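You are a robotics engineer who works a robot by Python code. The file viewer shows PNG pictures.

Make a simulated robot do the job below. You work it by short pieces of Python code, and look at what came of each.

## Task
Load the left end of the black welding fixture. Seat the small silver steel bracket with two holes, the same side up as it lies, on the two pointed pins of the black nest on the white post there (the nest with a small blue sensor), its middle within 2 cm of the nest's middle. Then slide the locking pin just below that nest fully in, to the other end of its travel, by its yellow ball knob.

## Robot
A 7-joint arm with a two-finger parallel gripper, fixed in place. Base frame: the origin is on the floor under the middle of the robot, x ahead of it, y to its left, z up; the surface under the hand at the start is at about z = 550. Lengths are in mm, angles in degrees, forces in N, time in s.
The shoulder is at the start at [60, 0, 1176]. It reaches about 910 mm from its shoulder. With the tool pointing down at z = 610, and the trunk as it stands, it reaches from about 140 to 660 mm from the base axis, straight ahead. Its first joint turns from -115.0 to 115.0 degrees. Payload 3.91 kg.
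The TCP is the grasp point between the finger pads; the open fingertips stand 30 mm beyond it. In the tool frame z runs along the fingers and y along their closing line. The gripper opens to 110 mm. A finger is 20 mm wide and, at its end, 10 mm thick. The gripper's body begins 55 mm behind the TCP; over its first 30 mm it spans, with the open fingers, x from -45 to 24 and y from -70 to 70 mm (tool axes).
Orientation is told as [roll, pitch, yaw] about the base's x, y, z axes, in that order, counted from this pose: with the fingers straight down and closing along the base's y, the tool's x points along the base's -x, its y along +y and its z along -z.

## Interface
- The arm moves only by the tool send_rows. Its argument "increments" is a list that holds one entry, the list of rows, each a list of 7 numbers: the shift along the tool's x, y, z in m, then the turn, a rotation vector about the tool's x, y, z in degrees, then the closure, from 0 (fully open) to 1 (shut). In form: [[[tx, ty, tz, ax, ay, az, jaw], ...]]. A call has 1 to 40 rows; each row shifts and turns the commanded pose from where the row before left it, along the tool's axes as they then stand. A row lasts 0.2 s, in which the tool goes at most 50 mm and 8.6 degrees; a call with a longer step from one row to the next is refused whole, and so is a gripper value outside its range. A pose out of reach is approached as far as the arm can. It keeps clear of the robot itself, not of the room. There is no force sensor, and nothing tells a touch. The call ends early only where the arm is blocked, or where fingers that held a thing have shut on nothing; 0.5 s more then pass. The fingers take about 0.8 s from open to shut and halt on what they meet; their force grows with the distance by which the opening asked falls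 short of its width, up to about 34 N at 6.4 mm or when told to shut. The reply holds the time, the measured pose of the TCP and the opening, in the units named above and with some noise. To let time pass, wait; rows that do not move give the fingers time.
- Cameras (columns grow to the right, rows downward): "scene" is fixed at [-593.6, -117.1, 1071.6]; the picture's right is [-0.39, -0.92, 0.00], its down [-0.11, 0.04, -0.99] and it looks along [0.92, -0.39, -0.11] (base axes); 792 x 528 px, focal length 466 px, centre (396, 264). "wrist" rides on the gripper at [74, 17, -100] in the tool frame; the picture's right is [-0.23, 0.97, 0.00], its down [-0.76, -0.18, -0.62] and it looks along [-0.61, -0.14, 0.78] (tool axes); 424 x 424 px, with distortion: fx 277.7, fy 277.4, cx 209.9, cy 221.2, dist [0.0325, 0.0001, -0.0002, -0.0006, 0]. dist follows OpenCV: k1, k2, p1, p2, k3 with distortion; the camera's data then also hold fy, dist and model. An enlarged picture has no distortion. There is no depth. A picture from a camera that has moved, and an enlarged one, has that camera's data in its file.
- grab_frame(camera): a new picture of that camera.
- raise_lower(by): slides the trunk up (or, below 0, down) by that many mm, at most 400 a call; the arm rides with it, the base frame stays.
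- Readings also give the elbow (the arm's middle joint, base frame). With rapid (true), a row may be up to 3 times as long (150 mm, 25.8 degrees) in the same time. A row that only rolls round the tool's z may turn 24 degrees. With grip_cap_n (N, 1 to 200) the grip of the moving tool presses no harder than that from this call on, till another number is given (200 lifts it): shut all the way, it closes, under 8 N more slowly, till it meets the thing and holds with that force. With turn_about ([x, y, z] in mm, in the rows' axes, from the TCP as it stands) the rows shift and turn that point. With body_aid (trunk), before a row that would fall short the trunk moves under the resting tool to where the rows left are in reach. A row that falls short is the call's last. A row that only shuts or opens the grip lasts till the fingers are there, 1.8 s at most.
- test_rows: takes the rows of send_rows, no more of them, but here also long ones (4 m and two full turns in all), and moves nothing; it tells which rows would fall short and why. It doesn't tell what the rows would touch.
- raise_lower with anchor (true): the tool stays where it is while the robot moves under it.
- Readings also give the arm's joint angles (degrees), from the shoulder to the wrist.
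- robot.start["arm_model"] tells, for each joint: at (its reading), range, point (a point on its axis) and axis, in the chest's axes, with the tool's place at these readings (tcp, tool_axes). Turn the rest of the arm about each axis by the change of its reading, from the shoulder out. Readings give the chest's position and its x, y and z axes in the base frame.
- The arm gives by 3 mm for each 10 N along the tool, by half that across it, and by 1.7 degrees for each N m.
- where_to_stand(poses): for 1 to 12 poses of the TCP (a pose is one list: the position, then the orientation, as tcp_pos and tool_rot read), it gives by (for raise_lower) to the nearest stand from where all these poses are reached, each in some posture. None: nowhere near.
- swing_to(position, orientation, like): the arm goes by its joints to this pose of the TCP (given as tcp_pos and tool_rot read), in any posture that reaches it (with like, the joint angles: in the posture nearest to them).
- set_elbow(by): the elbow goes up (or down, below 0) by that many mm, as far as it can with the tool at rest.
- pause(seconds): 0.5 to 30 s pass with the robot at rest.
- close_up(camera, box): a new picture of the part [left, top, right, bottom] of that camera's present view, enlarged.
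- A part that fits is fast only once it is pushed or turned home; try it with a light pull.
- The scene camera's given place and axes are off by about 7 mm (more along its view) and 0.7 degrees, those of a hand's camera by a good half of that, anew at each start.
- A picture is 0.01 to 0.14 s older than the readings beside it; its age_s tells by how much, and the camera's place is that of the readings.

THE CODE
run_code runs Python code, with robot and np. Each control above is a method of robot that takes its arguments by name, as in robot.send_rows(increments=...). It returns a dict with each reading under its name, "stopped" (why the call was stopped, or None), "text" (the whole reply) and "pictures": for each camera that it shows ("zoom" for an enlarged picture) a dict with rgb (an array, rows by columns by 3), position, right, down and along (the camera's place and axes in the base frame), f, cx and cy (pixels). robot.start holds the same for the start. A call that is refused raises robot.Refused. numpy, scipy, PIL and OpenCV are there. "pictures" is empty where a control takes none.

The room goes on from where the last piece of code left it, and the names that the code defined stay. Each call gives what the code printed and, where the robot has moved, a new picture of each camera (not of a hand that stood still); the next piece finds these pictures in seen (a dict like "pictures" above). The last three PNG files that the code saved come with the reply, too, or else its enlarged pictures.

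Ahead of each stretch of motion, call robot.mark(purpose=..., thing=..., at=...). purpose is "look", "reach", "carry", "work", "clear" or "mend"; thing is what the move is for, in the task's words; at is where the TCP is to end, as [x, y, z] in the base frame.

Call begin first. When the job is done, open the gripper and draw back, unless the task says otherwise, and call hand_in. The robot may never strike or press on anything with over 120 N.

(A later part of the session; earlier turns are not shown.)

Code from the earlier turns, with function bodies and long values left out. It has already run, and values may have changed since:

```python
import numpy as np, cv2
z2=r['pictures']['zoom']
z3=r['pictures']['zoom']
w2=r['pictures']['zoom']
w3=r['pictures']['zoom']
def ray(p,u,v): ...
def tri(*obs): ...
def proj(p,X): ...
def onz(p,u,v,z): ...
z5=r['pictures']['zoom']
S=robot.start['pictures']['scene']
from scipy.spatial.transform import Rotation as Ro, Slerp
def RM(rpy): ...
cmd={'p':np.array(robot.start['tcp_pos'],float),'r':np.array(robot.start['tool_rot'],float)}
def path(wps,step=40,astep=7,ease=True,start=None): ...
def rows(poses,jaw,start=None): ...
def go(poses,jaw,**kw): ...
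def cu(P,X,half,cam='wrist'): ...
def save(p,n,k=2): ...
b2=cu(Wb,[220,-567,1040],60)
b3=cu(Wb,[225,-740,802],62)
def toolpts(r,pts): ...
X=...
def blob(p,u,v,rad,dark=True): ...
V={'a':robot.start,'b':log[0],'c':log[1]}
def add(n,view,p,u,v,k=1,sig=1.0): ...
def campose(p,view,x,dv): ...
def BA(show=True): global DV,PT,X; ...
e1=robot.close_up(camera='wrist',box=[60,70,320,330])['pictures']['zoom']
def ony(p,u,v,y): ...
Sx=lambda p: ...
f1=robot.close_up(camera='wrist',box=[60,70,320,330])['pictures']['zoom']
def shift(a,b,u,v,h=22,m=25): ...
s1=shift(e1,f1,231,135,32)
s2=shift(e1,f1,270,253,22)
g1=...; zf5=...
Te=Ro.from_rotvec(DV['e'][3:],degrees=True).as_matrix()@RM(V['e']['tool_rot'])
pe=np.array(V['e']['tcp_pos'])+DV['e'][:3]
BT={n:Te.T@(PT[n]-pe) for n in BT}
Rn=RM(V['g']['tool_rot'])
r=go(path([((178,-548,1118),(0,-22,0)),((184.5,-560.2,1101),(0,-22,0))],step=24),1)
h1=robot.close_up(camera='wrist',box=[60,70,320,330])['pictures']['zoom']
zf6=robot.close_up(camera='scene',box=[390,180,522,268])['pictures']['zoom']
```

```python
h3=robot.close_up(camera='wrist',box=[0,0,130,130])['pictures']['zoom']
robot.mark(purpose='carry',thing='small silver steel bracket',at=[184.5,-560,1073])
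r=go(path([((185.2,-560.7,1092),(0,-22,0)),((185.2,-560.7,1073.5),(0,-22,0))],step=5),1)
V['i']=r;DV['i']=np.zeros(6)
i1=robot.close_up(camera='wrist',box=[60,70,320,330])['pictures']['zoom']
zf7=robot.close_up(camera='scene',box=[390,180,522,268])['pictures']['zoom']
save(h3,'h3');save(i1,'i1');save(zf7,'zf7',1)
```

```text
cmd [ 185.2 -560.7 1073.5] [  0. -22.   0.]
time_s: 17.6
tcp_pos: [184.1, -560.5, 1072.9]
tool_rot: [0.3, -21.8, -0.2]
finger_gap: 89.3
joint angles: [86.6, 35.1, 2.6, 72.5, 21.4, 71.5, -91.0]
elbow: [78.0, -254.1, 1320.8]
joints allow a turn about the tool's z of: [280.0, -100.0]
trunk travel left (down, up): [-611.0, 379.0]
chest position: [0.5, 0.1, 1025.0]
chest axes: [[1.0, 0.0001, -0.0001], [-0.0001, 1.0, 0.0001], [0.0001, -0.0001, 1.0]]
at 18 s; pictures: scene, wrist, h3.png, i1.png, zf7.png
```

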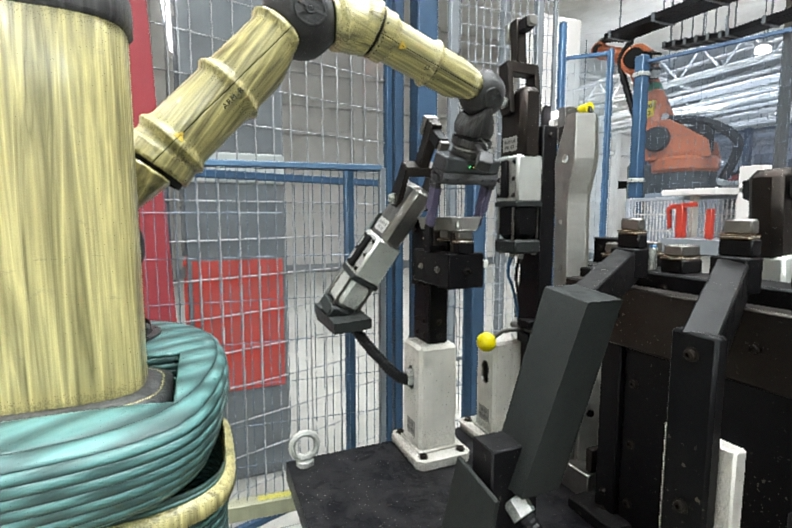

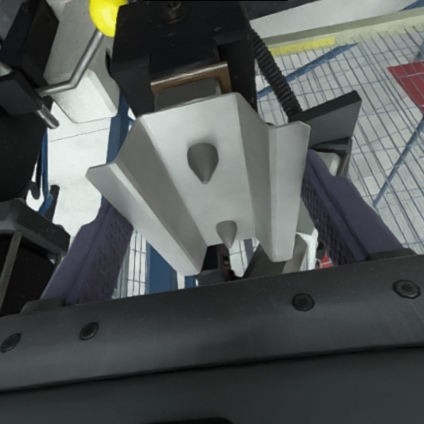

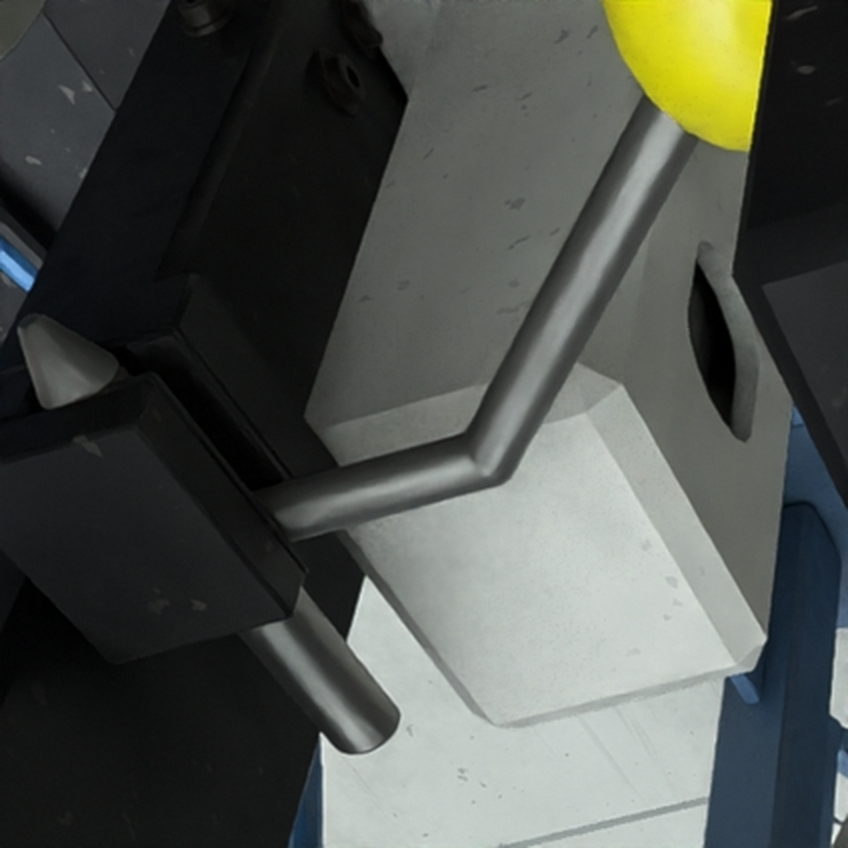

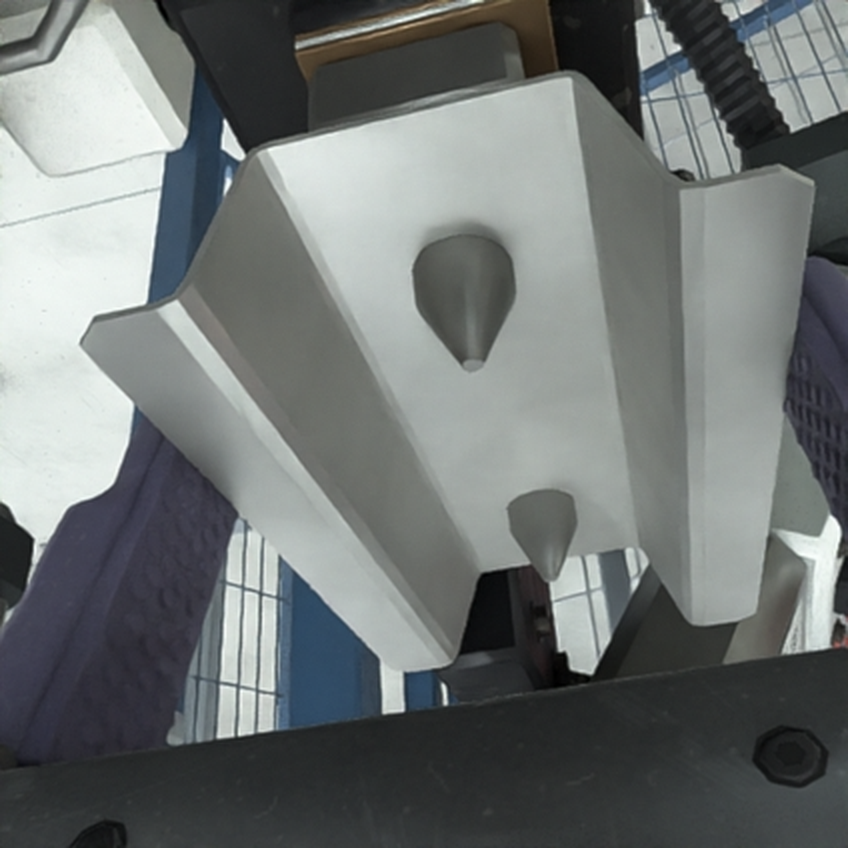

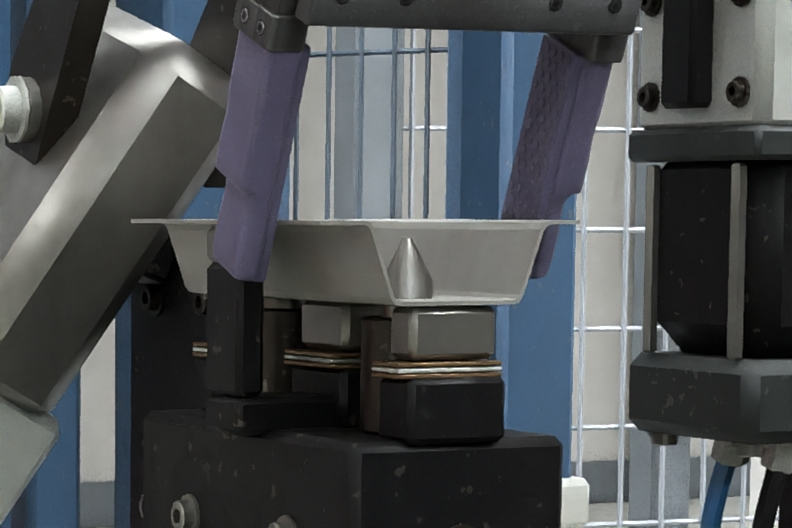

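```python
add('bend','h',h3,485,462,2,2)
add('ptip','a',w3,208,523,2,2);add('ptip','b',b3,238,445,2,2);add('ptip','h',h3,28,322,2,2)
add('ptail','a',w3,326,764,2,2);add('ptail','h',h3,364,720,2,3);add('ptail','S',z3,497,202,1,3)
add('p1','i',i1,471,366,2);add('p2','i',i1,551,578,2)
BA(False)
for n in ['knob','bend','ptip','ptail','p1','p2']:print(n,PT[n].round(1))
print('knob dia',119/z3['f']*((PT['knob']-Sx(z3)['position'])@z3['along']))
ch=campose(h3,'h',X,DV)
print('block edge',onz(ch,137/2,422/2,832),onz(ch,293/2,615/2,832))
print('post2 top',tri((ch,585/2,414/2),(Sx(z3),378,338)))
def grid(a,b,c,n=5): return np.array(np.meshgrid(np.linspace(*a,n),np.linspace(*b,2*n),np.linspace(*c,n))).reshape(3,-1).T
def handpts(gap):
    g=gap/2;an=np.linspace(0,2*np.pi,16,endpoint=False)
    P=[grid((-10,10),(g,g+14),(-55,30)),grid((-10,10),(-g-14,-g),(-55,30)),grid((-45,26),(-70,70),(-105,-55)),grid((55,100),(0,38),(-135,-90))]
    for z in np.arange(-110,-250,-15):P.append(np.c_[44*np.cos(an),44*np.sin(an),np.full(16,z)])
    return np.vstack(P)
boxes={'nest':([147,-602,930],[310,-520,1035]),'brk':([150,-606,1034],[291,-514,1060]),'clamp':([230,-575,1182],[330,-545,1262]),'post':([264,-610,548],[345,-520,935]),'pillar':([80,-900,548],[180,-735,1300]),'post2':([262,-780,548],[345,-690,790])}
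def check(ps,gaps):
    for (p,e),g in zip(ps,np.broadcast_to(gaps,(len(ps),))):
        Q=p+handpts(g)@RM(e).T
        d={k:int(np.linalg.norm(np.maximum(0,np.maximum(np.array(a)-Q,Q-np.array(b))),axis=1).min()) for k,(a,b) in boxes.items()}
        Sc=Sx(S);uv=np.array([proj(Sc,q) for q in Q[Q[:,0]<0]]).reshape(-1,2)
        m=(543-(uv[:,1]-287)*0.28-uv[:,0]).min().round() if len(uv) else None
        print(p.round(),e.round(),d,'xmin',Q[:,0].min().round(),'px margin',m)
WP=[((110,-561,1076),(0,-22,0)),((92,-568,985),(0,-22,-6)),((104,-583,880),(0,-31,-21)),((148,-608,832),(0,-50,-32))]
P3=path(WP,step=36)
check(P3,np.interp(range(len(P3)),[0,3,7],[110,110,72]))
F=(np.array([195.,-637.5,813.5]),np.array([0,-50.,-32]));G=(F[0]-[45,0,0],F[1])
check([F,G],[72,40])
print(robot.test_rows(increments=[rows(P3+[F,G],1)])['text'])
```

```text
knob [ 199.1 -639.8  809.8]
bend [ 255.8 -721.5  811. ]
ptip [ 211.3 -777.4  816.7]
ptail [ 300.3 -779.6  811.6]
p1 [ 180.7 -559.7 1054.6]
p2 [ 260.4 -559.5 1054.4]
knob dia 39.799886129070146
block edge [ 223.7 -762.9  832. ] [ 262.8 -763.3  832. ]
post2 top (array([ 273.6, -712.1,  772.7]), [4.0, 4.0])
[ 162. -561. 1075.] [  0. -22.   0.] {'nest': 16, 'brk': 8, 'clamp': 58, 'post': 141, 'pillar': 104, 'post2': 278} xmin 18.0 px margin None
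[ 123. -561. 1076.] [  0. -22.   0.] {'nest': 21, 'brk': 10, 'clamp': 93, 'post': 167, 'pillar': 104, 'post2': 293} xmin -20.0 px margin 52.0
[ 106. -561. 1073.] [  0. -22.  -0.] {'nest': 28, 'brk': 24, 'clamp': 110, 'post': 178, 'pillar': 103, 'post2': 298} xmin -37.0 px margin 44.0
[  97. -564. 1040.] [  0. -22.  -2.] {'nest': 29, 'brk': 35, 'clamp': 131, 'post': 166, 'pillar': 100, 'post2': 275} xmin -46.0 px margin 35.0
[  92. -567.  995.] [  0. -22.  -5.] {'nest': 29, 'brk': 31, 'clamp': 151, 'post': 150, 'pillar': 96, 'post2': 245} xmin -50.0 px margin 27.0
[  93. -571.  958.] [  0. -23.  -9.] {'nest': 24, 'brk': 28, 'clamp': 168, 'post': 141, 'pillar': 91, 'post2': 221} xmin -50.0 px margin 23.0
[  97. -576.  919.] [  0. -26. -14.] {'nest': 18, 'brk': 38, 'clamp': 188, 'post': 132, 'pillar': 87, 'post2': 198} xmin -47.0 px margin 22.0
[ 102. -581.  887.] [  0. -30. -20.] {'nest': 10, 'brk': 49, 'clamp': 208, 'post': 122, 'pillar': 83, 'post2': 180} xmin -51.0 px margin 21.0
[ 110. -588.  866.] [  0. -34. -24.] {'nest': 3, 'brk': 64, 'clamp': 225, 'post': 111, 'pillar': 80, 'post2': 165} xmin -54.0 px margin 18.0
[ 122. -595.  848.] [  0. -40. -27.] {'nest': 1, 'brk': 80, 'clamp': 241, 'post': 94, 'pillar': 78, 'post2': 147} xmin -52.0 px margin 17.0
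[ 139. -603.  835.] [  0. -46. -31.] {'nest': 3, 'brk': 94, 'clamp': 256, 'post': 75, 'pillar': 73, 'post2': 127} xmin -48.0 px margin 19.0
[ 148. -608.  832.] [  0. -50. -32.] {'nest': 4, 'brk': 100, 'clamp': 263, 'post': 64, 'pillar': 69, 'post2': 117} xmin -45.0 px margin 20.0
[ 195. -638.  814.] [  0. -50. -32.] {'nest': 5, 'brk': 81, 'clamp': 242, 'post': 17, 'pillar': 41, 'post2': 62} xmin 2.0 px margin None
[ 150. -638.  814.] [  0. -50. -32.] {'nest': 14, 'brk': 112, 'clamp': 274, 'post': 72, 'pillar': 45, 'post2': 94} xmin -43.0 px margin 3.0
every row is in reach
at 18 s; pictures: scene, wrist
```

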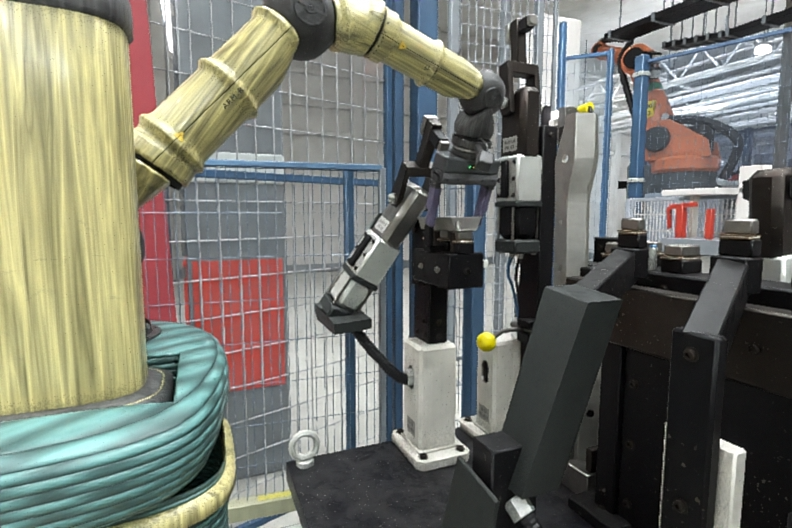

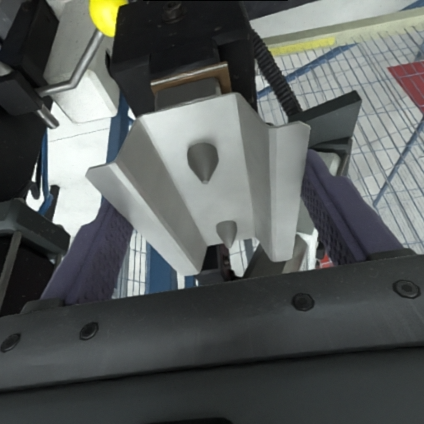

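```python
print('block bot',tri((Sx(z5),345,38),(campose(w2,'a',X,DV),240,2.5)),tri((Sx(z2),560,318),(campose(w2,'a',X,DV),147/2,94)))
for th in (55,60,65,70):
  for yw in (-28,-35):
    e=np.array([0.,-th,yw]);p=PT['knob']-6*RM(e)[:,2]
    check([(p,e),(p-[45,0,0],e)],[66,40])
WP=[((108,-560,1076),(0,-22,0)),((84,-563,985),(0,-22,-4)),((88,-572,875),(0,-30,-15)),((108,-586,825),(0,-46,-27)),((146,-608,816),(0,-62,-31))]
P3=path(WP,step=38,astep=7.5)
print()
check(P3,np.interp(range(len(P3)),[0,3,7],[110,110,66]))
e=np.array([0.,-62,-31]);F=(PT['knob']-6*RM(e)[:,2],e);G=(F[0]-[45,0,0],F[1])
print(robot.test_rows(increments=[rows(P3+[F,G],1)])['text'])
```

```text
block bot (array([ 151.8, -526.3,  932.5]), [0.3, 0.3]) (array([ 152.7, -597.8,  993.9]), [0.1, 0.1])
[ 195. -638.  813.] [  0. -55. -28.] {'nest': 18, 'brk': 101, 'clamp': 267, 'post': 20, 'pillar': 44, 'post2': 58} xmin -13.0 px margin 11.0
[ 150. -638.  813.] [  0. -55. -28.] {'nest': 26, 'brk': 125, 'clamp': 289, 'post': 72, 'pillar': 44, 'post2': 95} xmin -58.0 px margin -11.0
[ 195. -637.  813.] [  0. -55. -35.] {'nest': 13, 'brk': 94, 'clamp': 259, 'post': 18, 'pillar': 44, 'post2': 63} xmin -2.0 px margin 28.0
[ 150. -637.  813.] [  0. -55. -35.] {'nest': 20, 'brk': 123, 'clamp': 285, 'post': 71, 'pillar': 51, 'post2': 92} xmin -47.0 px margin 6.0
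[ 194. -637.  813.] [  0. -60. -28.] {'nest': 25, 'brk': 117, 'clamp': 284, 'post': 20, 'pillar': 46, 'post2': 58} xmin -21.0 px margin 6.0
[ 149. -637.  813.] [  0. -60. -28.] {'nest': 35, 'brk': 132, 'clamp': 298, 'post': 72, 'pillar': 47, 'post2': 95} xmin -66.0 px margin -17.0
[ 195. -637.  813.] [  0. -60. -35.] {'nest': 24, 'brk': 111, 'clamp': 278, 'post': 17, 'pillar': 43, 'post2': 63} xmin -10.0 px margin 24.0
[ 150. -637.  813.] [  0. -60. -35.] {'nest': 28, 'brk': 130, 'clamp': 293, 'post': 71, 'pillar': 52, 'post2': 92} xmin -55.0 px margin 2.0
[ 194. -637.  812.] [  0. -65. -28.] {'nest': 32, 'brk': 132, 'clamp': 293, 'post': 19, 'pillar': 46, 'post2': 59} xmin -28.0 px margin 1.0
[ 149. -637.  812.] [  0. -65. -28.] {'nest': 43, 'brk': 140, 'clamp': 306, 'post': 72, 'pillar': 50, 'post2': 95} xmin -73.0 px margin -22.0
[ 195. -637.  812.] [  0. -65. -35.] {'nest': 32, 'brk': 126, 'clamp': 290, 'post': 17, 'pillar': 43, 'post2': 63} xmin -16.0 px margin 20.0
[ 150. -637.  812.] [  0. -65. -35.] {'nest': 37, 'brk': 138, 'clamp': 302, 'post': 71, 'pillar': 52, 'post2': 93} xmin -61.0 px margin -1.0
[ 194. -637.  812.] [  0. -70. -28.] {'nest': 39, 'brk': 143, 'clamp': 301, 'post': 19, 'pillar': 46, 'post2': 59} xmin -33.0 px margin -4.0
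[ 149. -637.  812.] [  0. -70. -28.] {'nest': 51, 'brk': 149, 'clamp': 316, 'post': 72, 'pillar': 52, 'post2': 96} xmin -78.0 px margin -27.0
[ 194. -637.  812.] [  0. -70. -35.] {'nest': 39, 'brk': 141, 'clamp': 299, 'post': 17, 'pillar': 43, 'post2': 64} xmin -22.0 px margin 17.0
[ 149. -637.  812.] [  0. -70. -35.] {'nest': 47, 'brk': 146, 'clamp': 311, 'post': 71, 'pillar': 52, 'post2': 93} xmin -67.0 px margin -6.0

[ 162. -560. 1075.] [  0. -22.   0.] {'nest': 15, 'brk': 8, 'clamp': 58, 'post': 141, 'pillar': 104, 'post2': 278} xmin 19.0 px margin None
[ 123. -560. 1076.] [  0. -22.   0.] {'nest': 21, 'brk': 11, 'clamp': 93, 'post': 167, 'pillar': 104, 'post2': 293} xmin -20.0 px margin 52.0
[ 103. -560. 1073.] [  0. -22.  -0.] {'nest': 30, 'brk': 27, 'clamp': 113, 'post': 181, 'pillar': 104, 'post2': 299} xmin -40.0 px margin 43.0
[  91. -561. 1040.] [  0. -22.  -1.] {'nest': 36, 'brk': 42, 'clamp': 136, 'post': 172, 'pillar': 103, 'post2': 279} xmin -52.0 px margin 33.0
[  84. -563.  996.] [  0. -22.  -3.] {'nest': 39, 'brk': 41, 'clamp': 159, 'post': 160, 'pillar': 101, 'post2': 250} xmin -59.0 px margin 24.0
[  84. -564.  958.] [  0. -23.  -6.] {'nest': 37, 'brk': 40, 'clamp': 176, 'post': 153, 'pillar': 98, 'post2': 227} xmin -59.0 px margin 19.0
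[  85. -567.  918.] [  0. -25. -10.] {'nest': 35, 'brk': 54, 'clamp': 198, 'post': 148, 'pillar': 95, 'post2': 206} xmin -60.0 px margin 14.0
[  87. -571.  884.] [  0. -29. -14.] {'nest': 33, 'brk': 68, 'clamp': 222, 'post': 143, 'pillar': 93, 'post2': 191} xmin -66.0 px margin -5.0
[  90. -575.  860.] [  0. -33. -18.] {'nest': 29, 'brk': 84, 'clamp': 244, 'post': 135, 'pillar': 91, 'post2': 181} xmin -74.0 px margin -10.0
[  97. -579.  839.] [  0. -39. -23.] {'nest': 29, 'brk': 100, 'clamp': 266, 'post': 124, 'pillar': 91, 'post2': 171} xmin -80.0 px margin -13.0
[ 106. -585.  826.] [  0. -45. -27.] {'nest': 34, 'brk': 113, 'clamp': 284, 'post': 111, 'pillar': 91, 'post2': 159} xmin -82.0 px margin -14.0
[ 119. -592.  820.] [  0. -51. -29.] {'nest': 35, 'brk': 121, 'clamp': 292, 'post': 96, 'pillar': 87, 'post2': 145} xmin -81.0 px margin -13.0
[ 136. -602.  817.] [  0. -58. -31.] {'nest': 35, 'brk': 129, 'clamp': 297, 'post': 77, 'pillar': 76, 'post2': 125} xmin -73.0 px margin 5.0
[ 146. -608.  816.] [  0. -62. -31.] {'nest': 35, 'brk': 132, 'clamp': 299, 'post': 67, 'pillar': 70, 'post2': 114} xmin -68.0 px margin 5.0
every row is in reach
at 18 s; pictures: scene, wrist
```

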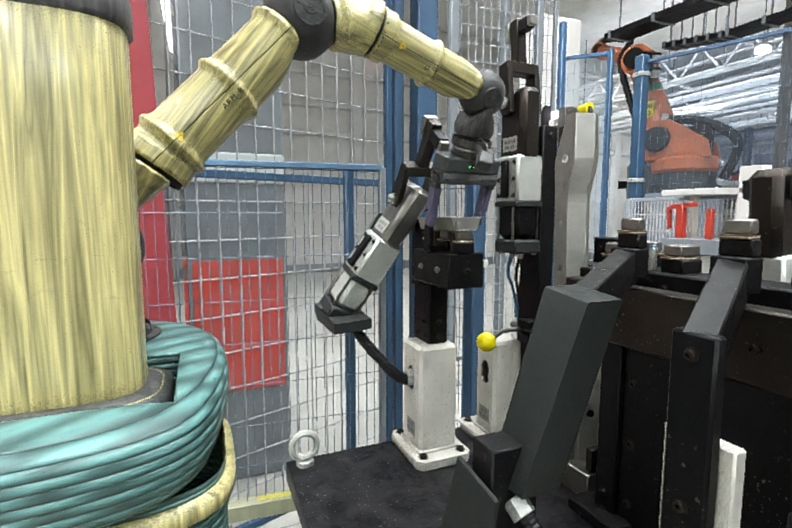

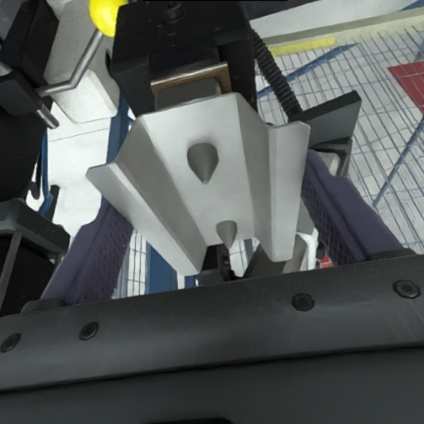

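```python
robot.mark(purpose='work',thing='small silver steel bracket',at=[184.5,-560,1072])
r=go([(np.array([185.2,-560.7,1071.3]),np.array([0.,-22,0]))],1)
j1=robot.close_up(camera='wrist',box=[60,70,320,330])['pictures']['zoom']
print(shift(i1,j1,235,178,18,10),shift(i1,j1,275,285,14,10))
robot.mark(purpose='clear',thing='small silver steel bracket',at=[100,-559,1070])
here=(cmd['p'].copy(),cmd['r'].copy())
ps=[here]+path([((125,-560,1076),(0,-22,0)),((100,-559,1070),(0,-22,0))],step=30)
r=go(ps,0)
V['k']=r;DV['k']=np.zeros(6)
Wk=robot.grab_frame(camera='wrist')['pictures']['wrist']
k1=cu(Wk,[200,-560,1040],75)
zf8=robot.close_up(camera='scene',box=[390,180,522,268])['pictures']['zoom']
k3=cu(Wk,[235,-705,810],80)
save(k1,'k1');save(zf8,'zf8',1);save(k3,'k3')
EK=np.array([0.,-59,-36])
WP=[((87,-556,985),(0,-22,-5)),((90,-560,875),(0,-29,-17)),((112,-577,825),(0,-45,-30)),((150,-604,816),EK)]
P3=path(WP,step=38,astep=7.5)
gaps=np.interp(range(len(P3)),[0,1,5],[110,110,66])
check(P3,gaps)
```

```text
cmd [ 185.2 -560.7 1071.3] [  0. -22.   0.]
time_s: 18.0
tcp_pos: [184.0, -560.5, 1072.6]
tool_rot: [0.2, -21.9, -0.2]
finger_gap: 89.3
joint angles: [86.7, 35.1, 2.7, 72.6, 21.5, 71.3, -91.1]
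elbow: [78.0, -254.1, 1320.8]
joints allow a turn about the tool's z of: [280.0, -100.0]
trunk travel left (down, up): [-611.0, 379.0]
chest position: [0.4, 0.2, 1025.0]
chest axes: [[1.0, 0.0002, 0.0], [-0.0002, 1.0, 0.0], [0.0, 0.0, 1.0]]
(array([0, 1]), 0.99) (array([0, 0]), 0.99)
cmd [ 100. -559. 1070.] [  0. -22.   0.]
time_s: 19.7
tcp_pos: [99.9, -557.5, 1069.5]
tool_rot: [0.1, -22.0, -0.1]
finger_gap: 110.1
joint angles: [95.0, 34.8, 2.0, 73.7, 21.7, 74.1, -99.7]
elbow: [41.9, -253.3, 1324.7]
joints allow a turn about the tool's z of: [290.0, -80.0]
trunk travel left (down, up): [-611.0, 379.0]
chest position: [0.5, 0.1, 1025.0]
chest axes: [[1.0, 0.0002, -0.0001], [-0.0002, 1.0, 0.0001], [0.0001, -0.0001, 1.0]]
[  96. -558. 1051.] [  0. -22.  -1.] {'nest': 33, 'brk': 35, 'clamp': 128, 'post': 174, 'pillar': 106, 'post2': 286} xmin -48.0 px margin 38.0
[  89. -556. 1014.] [  0. -22.  -3.] {'nest': 38, 'brk': 43, 'clamp': 148, 'post': 162, 'pillar': 107, 'post2': 261} xmin -54.0 px margin 32.0
[  87. -556.  976.] [  0. -22.  -6.] {'nest': 36, 'brk': 38, 'clamp': 165, 'post': 153, 'pillar': 107, 'post2': 238} xmin -56.0 px margin 28.0
[  88. -557.  935.] [  0. -24.  -9.] {'nest': 34, 'brk': 44, 'clamp': 185, 'post': 146, 'pillar': 105, 'post2': 215} xmin -56.0 px margin 25.0
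[  89. -559.  896.] [  0. -27. -14.] {'nest': 31, 'brk': 60, 'clamp': 209, 'post': 141, 'pillar': 104, 'post2': 198} xmin -57.0 px margin 22.0
[  91. -561.  868.] [  0. -30. -18.] {'nest': 29, 'brk': 76, 'clamp': 231, 'post': 135, 'pillar': 104, 'post2': 189} xmin -65.0 px margin -0.0
[  97. -566.  845.] [  0. -36. -23.] {'nest': 27, 'brk': 93, 'clamp': 253, 'post': 124, 'pillar': 103, 'post2': 178} xmin -71.0 px margin -3.0
[ 107. -573.  829.] [  0. -42. -28.] {'nest': 30, 'brk': 107, 'clamp': 274, 'post': 110, 'pillar': 102, 'post2': 166} xmin -73.0 px margin -4.0
[ 120. -582.  821.] [  0. -49. -32.] {'nest': 30, 'brk': 116, 'clamp': 285, 'post': 94, 'pillar': 97, 'post2': 150} xmin -70.0 px margin 19.0
[ 139. -596.  817.] [  0. -55. -35.] {'nest': 27, 'brk': 122, 'clamp': 289, 'post': 73, 'pillar': 82, 'post2': 128} xmin -59.0 px margin 21.0
[ 150. -604.  816.] [  0. -59. -36.] {'nest': 26, 'brk': 126, 'clamp': 291, 'post': 61, 'pillar': 74, 'post2': 115} xmin -51.0 px margin 23.0
at 20 s; pictures: scene, wrist, k1.png, zf8.png, k3.png
```

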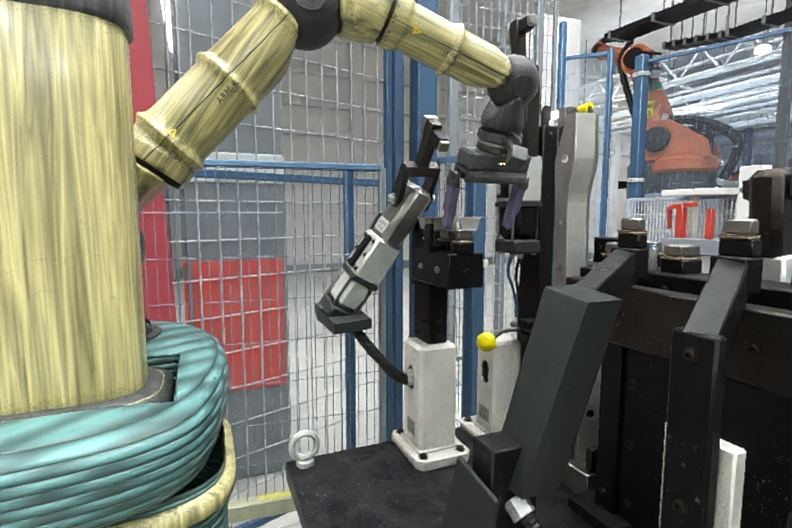

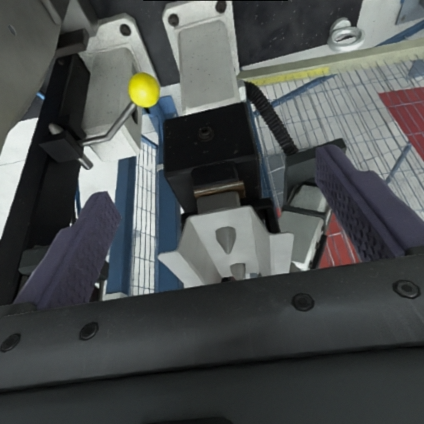

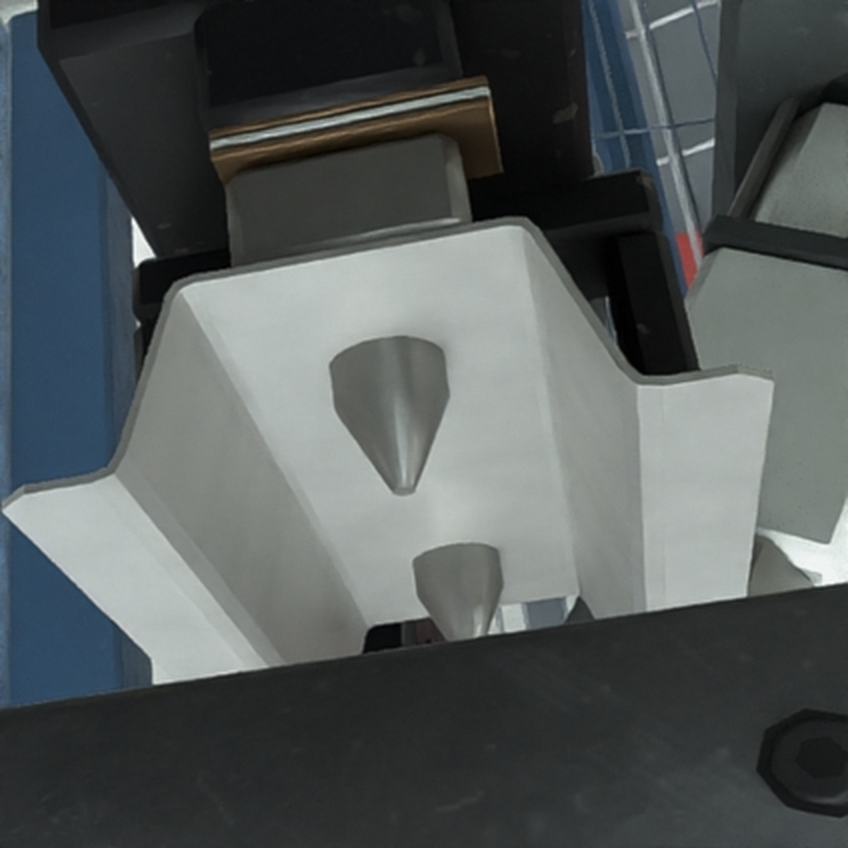

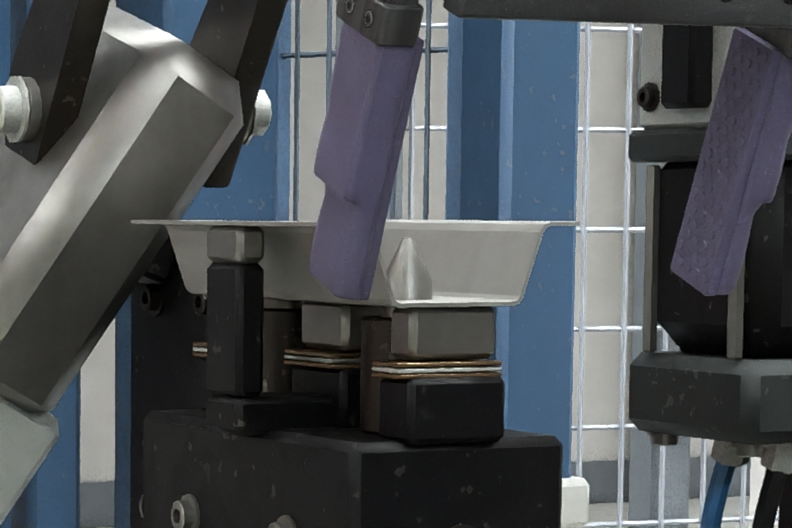

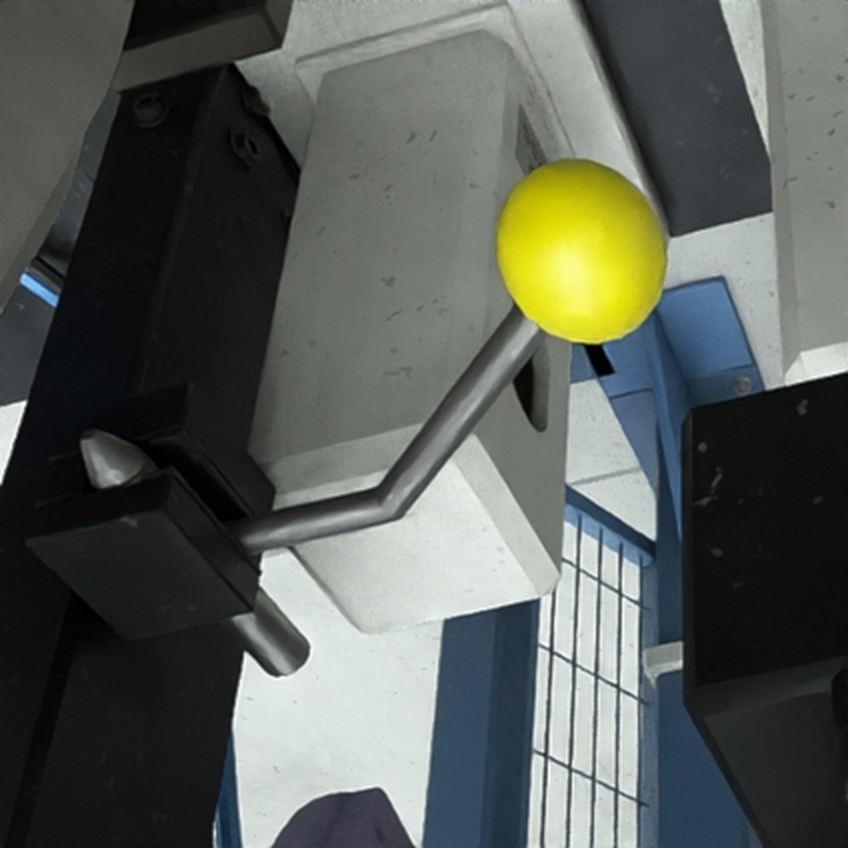

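```python
WP=[((87,-553,985),(0,-22,-5)),((92,-552,875),(0,-29,-18)),((114,-570,825),(0,-45,-31)),((152,-605,818),EK)]
P3=path(WP,step=38,astep=7.5)
gaps=np.interp(range(len(P3)),[0,1,5],[110,110,66])
check(P3,gaps)
robot.mark(purpose='reach',thing='yellow ball knob',at=[195,-637,813])
r=go(P3,1-gaps/110)
V['l']=r;DV['l']=np.zeros(6)
Wl=robot.grab_frame(camera='wrist')['pictures']['wrist']
l1=cu(Wl,[210,-670,810],70)
zf9=robot.close_up(camera='scene',box=[400,255,604,391])['pictures']['zoom']
save(l1,'l1');save(zf9,'zf9',1)
print(proj(campose(l1,'l',X,DV),PT['knob'])*2,proj(campose(k3,'k',X,DV),PT['knob'])*2)
```

```text
[  96. -557. 1052.] [  0. -22.  -1.] {'nest': 33, 'brk': 35, 'clamp': 128, 'post': 174, 'pillar': 107, 'post2': 286} xmin -48.0 px margin 38.0
[  89. -554. 1014.] [  0. -22.  -3.] {'nest': 39, 'brk': 44, 'clamp': 148, 'post': 162, 'pillar': 109, 'post2': 262} xmin -54.0 px margin 33.0
[  87. -553.  977.] [  0. -22.  -6.] {'nest': 36, 'brk': 38, 'clamp': 165, 'post': 153, 'pillar': 110, 'post2': 239} xmin -56.0 px margin 30.0
[  88. -552.  936.] [  0. -24. -10.] {'nest': 33, 'brk': 44, 'clamp': 184, 'post': 146, 'pillar': 110, 'post2': 217} xmin -56.0 px margin 28.0
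[  90. -552.  897.] [  0. -27. -15.] {'nest': 32, 'brk': 59, 'clamp': 207, 'post': 139, 'pillar': 111, 'post2': 201} xmin -55.0 px margin 28.0
[  93. -552.  868.] [  0. -30. -19.] {'nest': 29, 'brk': 75, 'clamp': 229, 'post': 133, 'pillar': 112, 'post2': 192} xmin -62.0 px margin 6.0
[  99. -557.  846.] [  0. -35. -24.] {'nest': 27, 'brk': 93, 'clamp': 251, 'post': 122, 'pillar': 112, 'post2': 181} xmin -67.0 px margin 3.0
[ 109. -565.  829.] [  0. -42. -29.] {'nest': 30, 'brk': 107, 'clamp': 272, 'post': 108, 'pillar': 110, 'post2': 169} xmin -69.0 px margin 1.0
[ 121. -576.  822.] [  0. -48. -33.] {'nest': 30, 'brk': 115, 'clamp': 284, 'post': 93, 'pillar': 103, 'post2': 152} xmin -67.0 px margin 24.0
[ 141. -594.  819.] [  0. -55. -35.] {'nest': 26, 'brk': 120, 'clamp': 287, 'post': 71, 'pillar': 84, 'post2': 128} xmin -57.0 px margin 24.0
[ 152. -605.  818.] [  0. -59. -36.] {'nest': 23, 'brk': 123, 'clamp': 288, 'post': 59, 'pillar': 73, 'post2': 113} xmin -49.0 px margin 24.0
cmd [ 152. -605.  818.] [  0. -59. -36.]
time_s: 22.5
tcp_pos: [152.4, -605.2, 817.6]
tool_rot: [-0.1, -59.1, -35.8]
finger_gap: 66.1
joint angles: [104.8, 59.4, 13.1, 99.2, 101.3, 41.0, -158.0]
elbow: [-20.4, -343.4, 1194.3]
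joints allow a turn about the tool's z of: [330.0, -20.0]
trunk travel left (down, up): [-611.0, 379.0]
chest position: [0.5, 0.0, 1025.0]
chest axes: [[1.0, 0.0001, -0.0001], [-0.0001, 1.0, 0.0002], [0.0001, -0.0002, 1.0]]
[527.18640559 433.12681722] [585.13682486 252.13124466]
at 23 s; pictures: scene, wrist, l1.png, zf9.png
```

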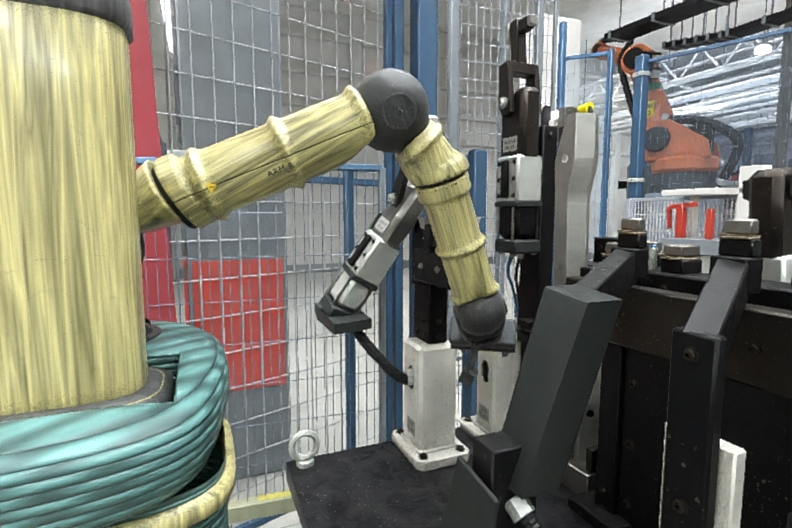

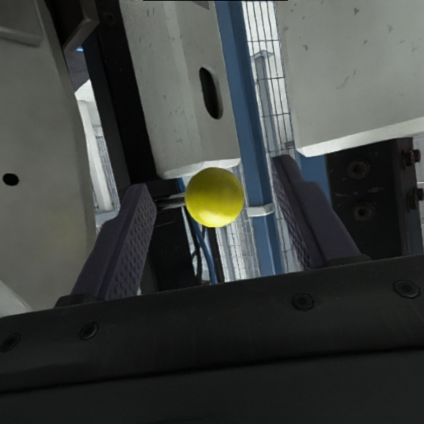

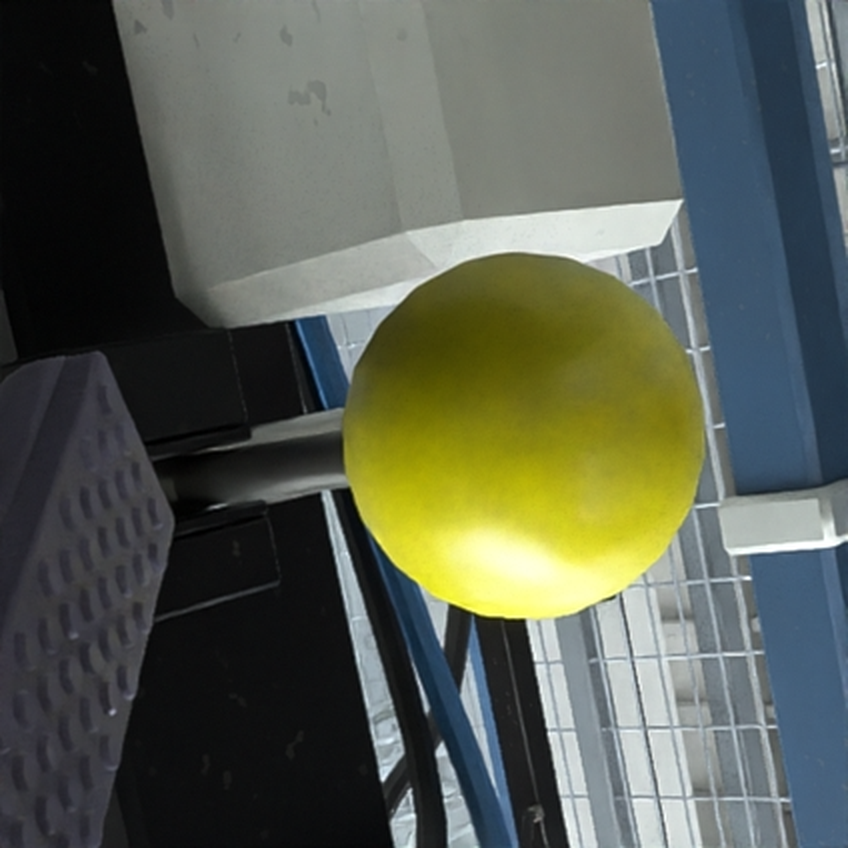

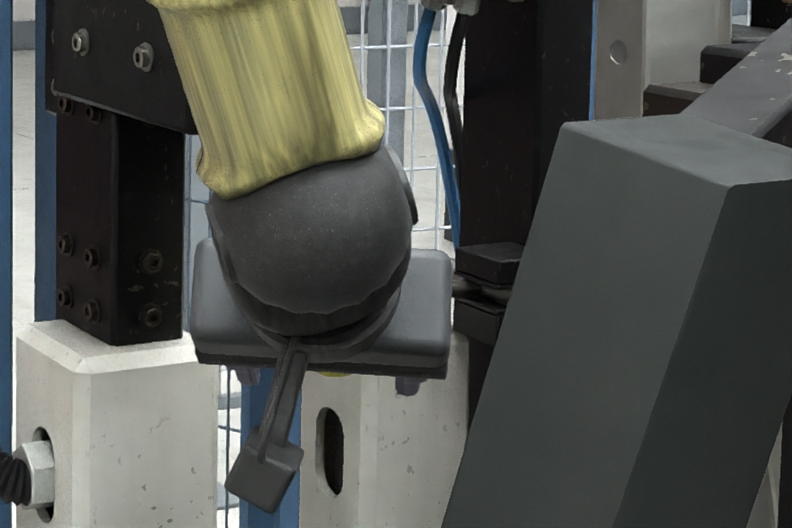

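```python
add('knob','l',l1,524,435,2);add('knob','k',k3,582,252,2,1.5);add('bend','k',k3,392,505,2,2);add('ptip','k',k3,92,436,2,2);add('ptail','k',k3,283,653,2,3)
BA(False)
for n in ['knob','bend','ptip','ptail']:print(n,PT[n].round(1))
Fp=PT['knob']-5*RM(EK)[:,2]
ps=path([(Fp,EK)],step=22)
t=robot.test_rows(increments=[rows(ps+[(Fp-[45,0,0],EK)],0.4)])['text'];print(t)
if 'every row' in t:
    robot.mark(purpose='reach',thing='yellow ball knob',at=[float(v) for v in Fp.round()])
    r=go(ps+[ps[-1]]*2,[0.4]*(len(ps)+1)+[1])
    V['m']=r;DV['m']=np.zeros(6)
    zm=robot.close_up(camera='scene',box=[430,290,562,378])['pictures']['zoom']
    m1=robot.close_up(camera='wrist',box=[40,110,260,330])['pictures']['zoom']
    save(zm,'zm',1);save(m1,'m1')
```

```text
knob [ 198.8 -640.   809.8]
bend [ 255.6 -721.3  811.2]
ptip [ 212.  -778.7  814.3]
ptail [ 300.1 -779.8  811.6]
every row is in reach
cmd [ 195.3 -637.4  812.4] [  0. -59. -36.]
time_s: 24.7
tcp_pos: [195.3, -638.0, 810.6]
tool_rot: [-0.3, -59.1, -35.7]
finger_gap: 39.5
joint angles: [94.8, 61.9, 6.2, 91.5, 104.6, 42.7, -151.8]
elbow: [34.3, -360.3, 1177.8]
joints allow a turn about the tool's z of: [330.0, -20.0]
trunk travel left (down, up): [-611.0, 379.0]
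chest position: [0.1, 0.6, 1026.6]
chest axes: [[1.0, 0.0001, 0.0001], [-0.0001, 1.0, 0.0005], [-0.0001, -0.0005, 1.0]]
at 25 s; pictures: scene, wrist, zm.png, m1.png
```

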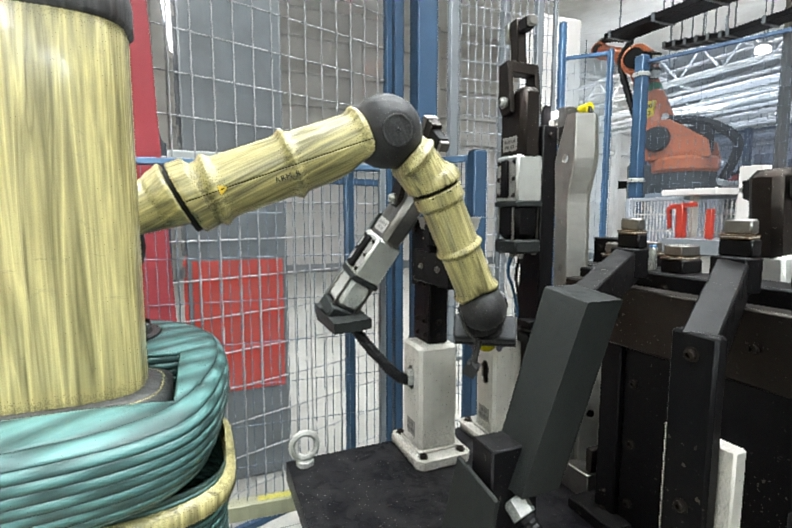

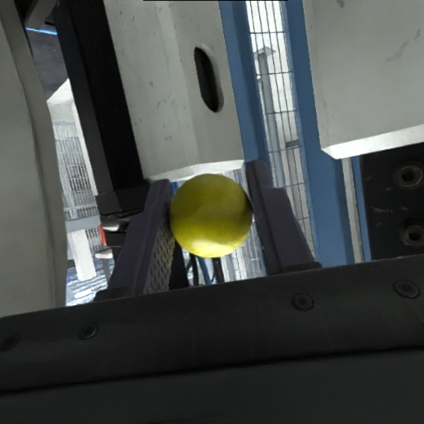

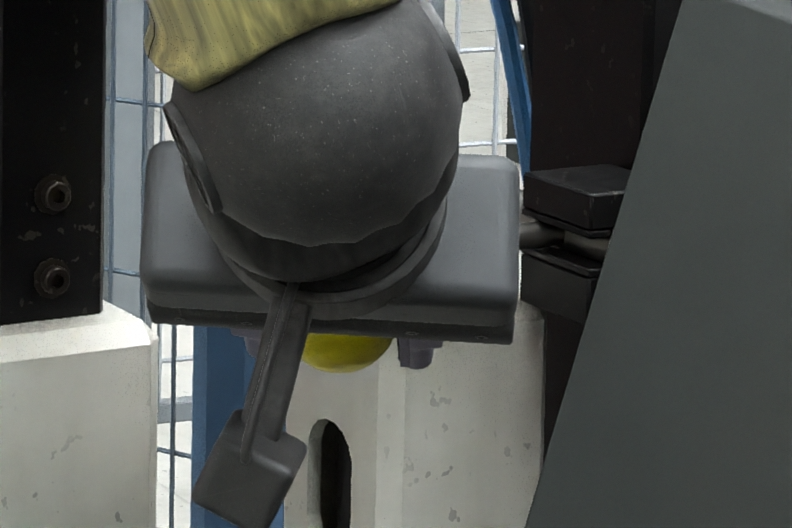

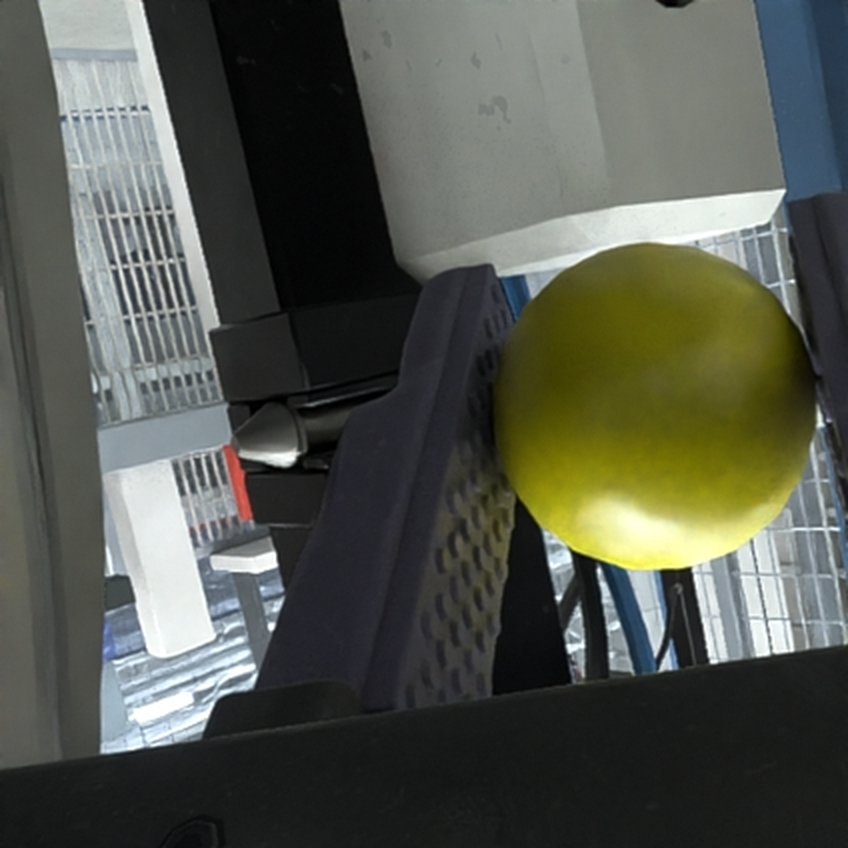

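```python
def knobpx():
    p=robot.grab_frame(camera='wrist')['pictures']['wrist'];a=p['rgb'].astype(int)
    m=((a[...,0]+a[...,1])/2-a[...,2]>40).astype(np.uint8)
    n,l,st,c=cv2.connectedComponentsWithStats(m);i=1+np.argmax(st[1:,4]);return c[i].round(1),st[i,4]
k0=knobpx();print(k0)
robot.mark(purpose='work',thing='locking pin by its yellow ball knob',at=[160,-637,812])
x0=V['m']['tcp_pos'][0];tot=0
for d in (15,9,7,7,7):
    tot+=d
    n=int(np.ceil(d/5));p0=cmd['p'].copy()
    r=robot.send_rows(increments=[rows([(p0-[d*(i+1)/n,0,0],EK) for i in range(n)],1)]);cmd['p']=p0-[d,0,0]
    k=knobpx();lag=r['tcp_pos'][0]-cmd['p'][0]
    print(tot,r['tcp_pos'],r['tool_rot'],r['finger_gap'],'lag',round(lag,1),k,r['stopped'])
    if lag>3.5 or r['stopped'] or np.abs(k[0]-k0[0]).max()>4:break
V['n']=r;DV['n']=np.zeros(6)
zn=robot.close_up(camera='scene',box=[430,290,562,378])['pictures']['zoom']
n1=robot.close_up(camera='wrist',box=[40,110,260,330])['pictures']['zoom']
save(zn,'zn',1);save(n1,'n1')
```

```text
(array([209.9, 216.6]), np.int32(5100))
15 [181.7, -638.6, 810.4] [-0.2, -59.2, -35.7] 39.5 lag 1.4 (array([210.1, 216.8]), np.int32(5043)) None
24 [174.4, -637.7, 811.8] [-0.2, -59.1, -35.8] 39.5 lag 3.1 (array([210. , 216.6]), np.int32(5116)) None
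31 [165.7, -638.0, 811.0] [-0.2, -59.2, -35.7] 39.5 lag 1.4 (array([210. , 216.7]), np.int32(5116)) None
38 [159.7, -637.8, 811.8] [-0.2, -59.2, -35.7] 39.5 lag 2.4 (array([210. , 216.5]), np.int32(5187)) None
45 [152.1, -638.7, 811.9] [-0.1, -59.2, -35.7] 39.5 lag 1.8 (array([210.4, 216.7]), np.int32(5145)) None
at 29 s; pictures: scene, wrist, zn.png, n1.png
```

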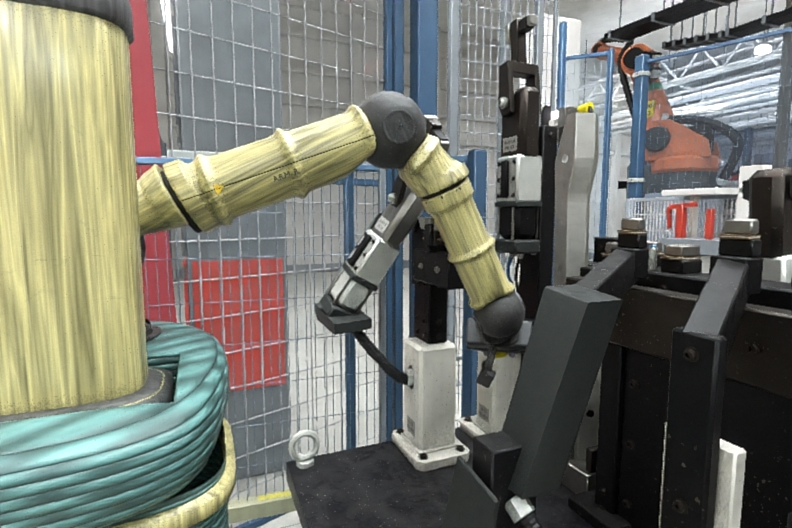

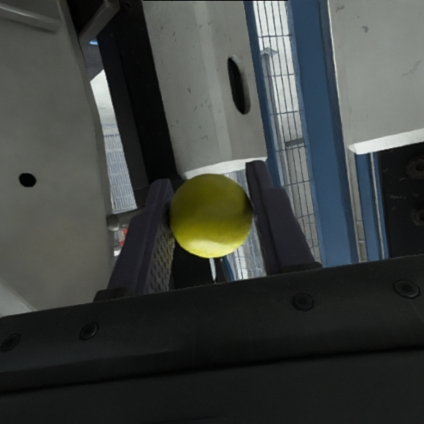

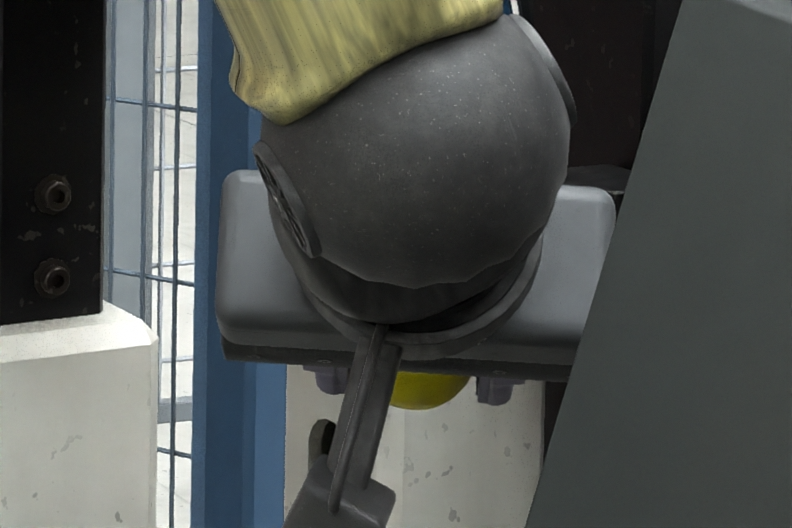

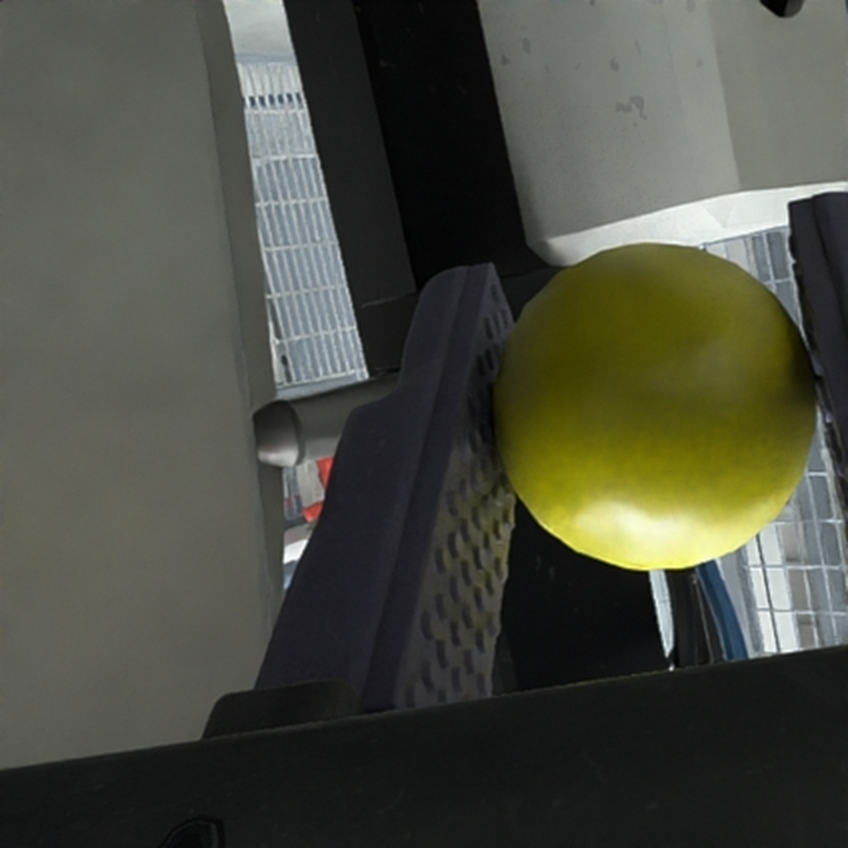

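```python
robot.mark(purpose='work',thing='locking pin by its yellow ball knob',at=[140,-637,812])
for d in (8,7,6):
    tot+=d
    n=int(np.ceil(d/5));p0=cmd['p'].copy()
    r=robot.send_rows(increments=[rows([(p0-[d*(i+1)/n,0,0],EK) for i in range(n)],1)]);cmd['p']=p0-[d,0,0]
    k=knobpx();lag=r['tcp_pos'][0]-cmd['p'][0]
    print(tot,r['tcp_pos'],r['tool_rot'],r['finger_gap'],'lag',round(lag,1),k,r['stopped'],r['joint angles'],r['chest position'])
    if lag>4.5 or r['stopped'] or np.abs(k[0]-k0[0]).max()>4:break
V['o']=r;DV['o']=np.zeros(6)
zo=robot.close_up(camera='scene',box=[430,290,562,378])['pictures']['zoom']
o1=robot.close_up(camera='wrist',box=[40,110,260,330])['pictures']['zoom']
save(zo,'zo',1);save(o1,'o1')
```

```text
53 [144.6, -638.6, 811.4] [-0.1, -59.3, -35.7] 39.5 lag 2.3 (array([210.6, 217. ]), np.int32(5071)) None [98.0, 62.0, 2.6, 90.5, 99.4, 47.7, -148.5] [-0.4, 1.0, 1025.6]
60 [137.1, -638.3, 810.6] [-0.1, -59.2, -35.7] 39.5 lag 1.8 (array([210.3, 216.8]), np.int32(5159)) None [98.5, 62.0, 2.2, 90.3, 98.5, 48.2, -148.1] [-0.4, 0.9, 1025.5]
66 [131.3, -637.8, 811.8] [0.0, -59.1, -35.7] 39.5 lag 2.0 (array([210.3, 216.9]), np.int32(5127)) None [98.9, 62.1, 2.0, 90.0, 97.9, 48.6, -147.7] [-0.2, 1.1, 1025.5]
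at 31 s; pictures: scene, wrist, zo.png, o1.png
```

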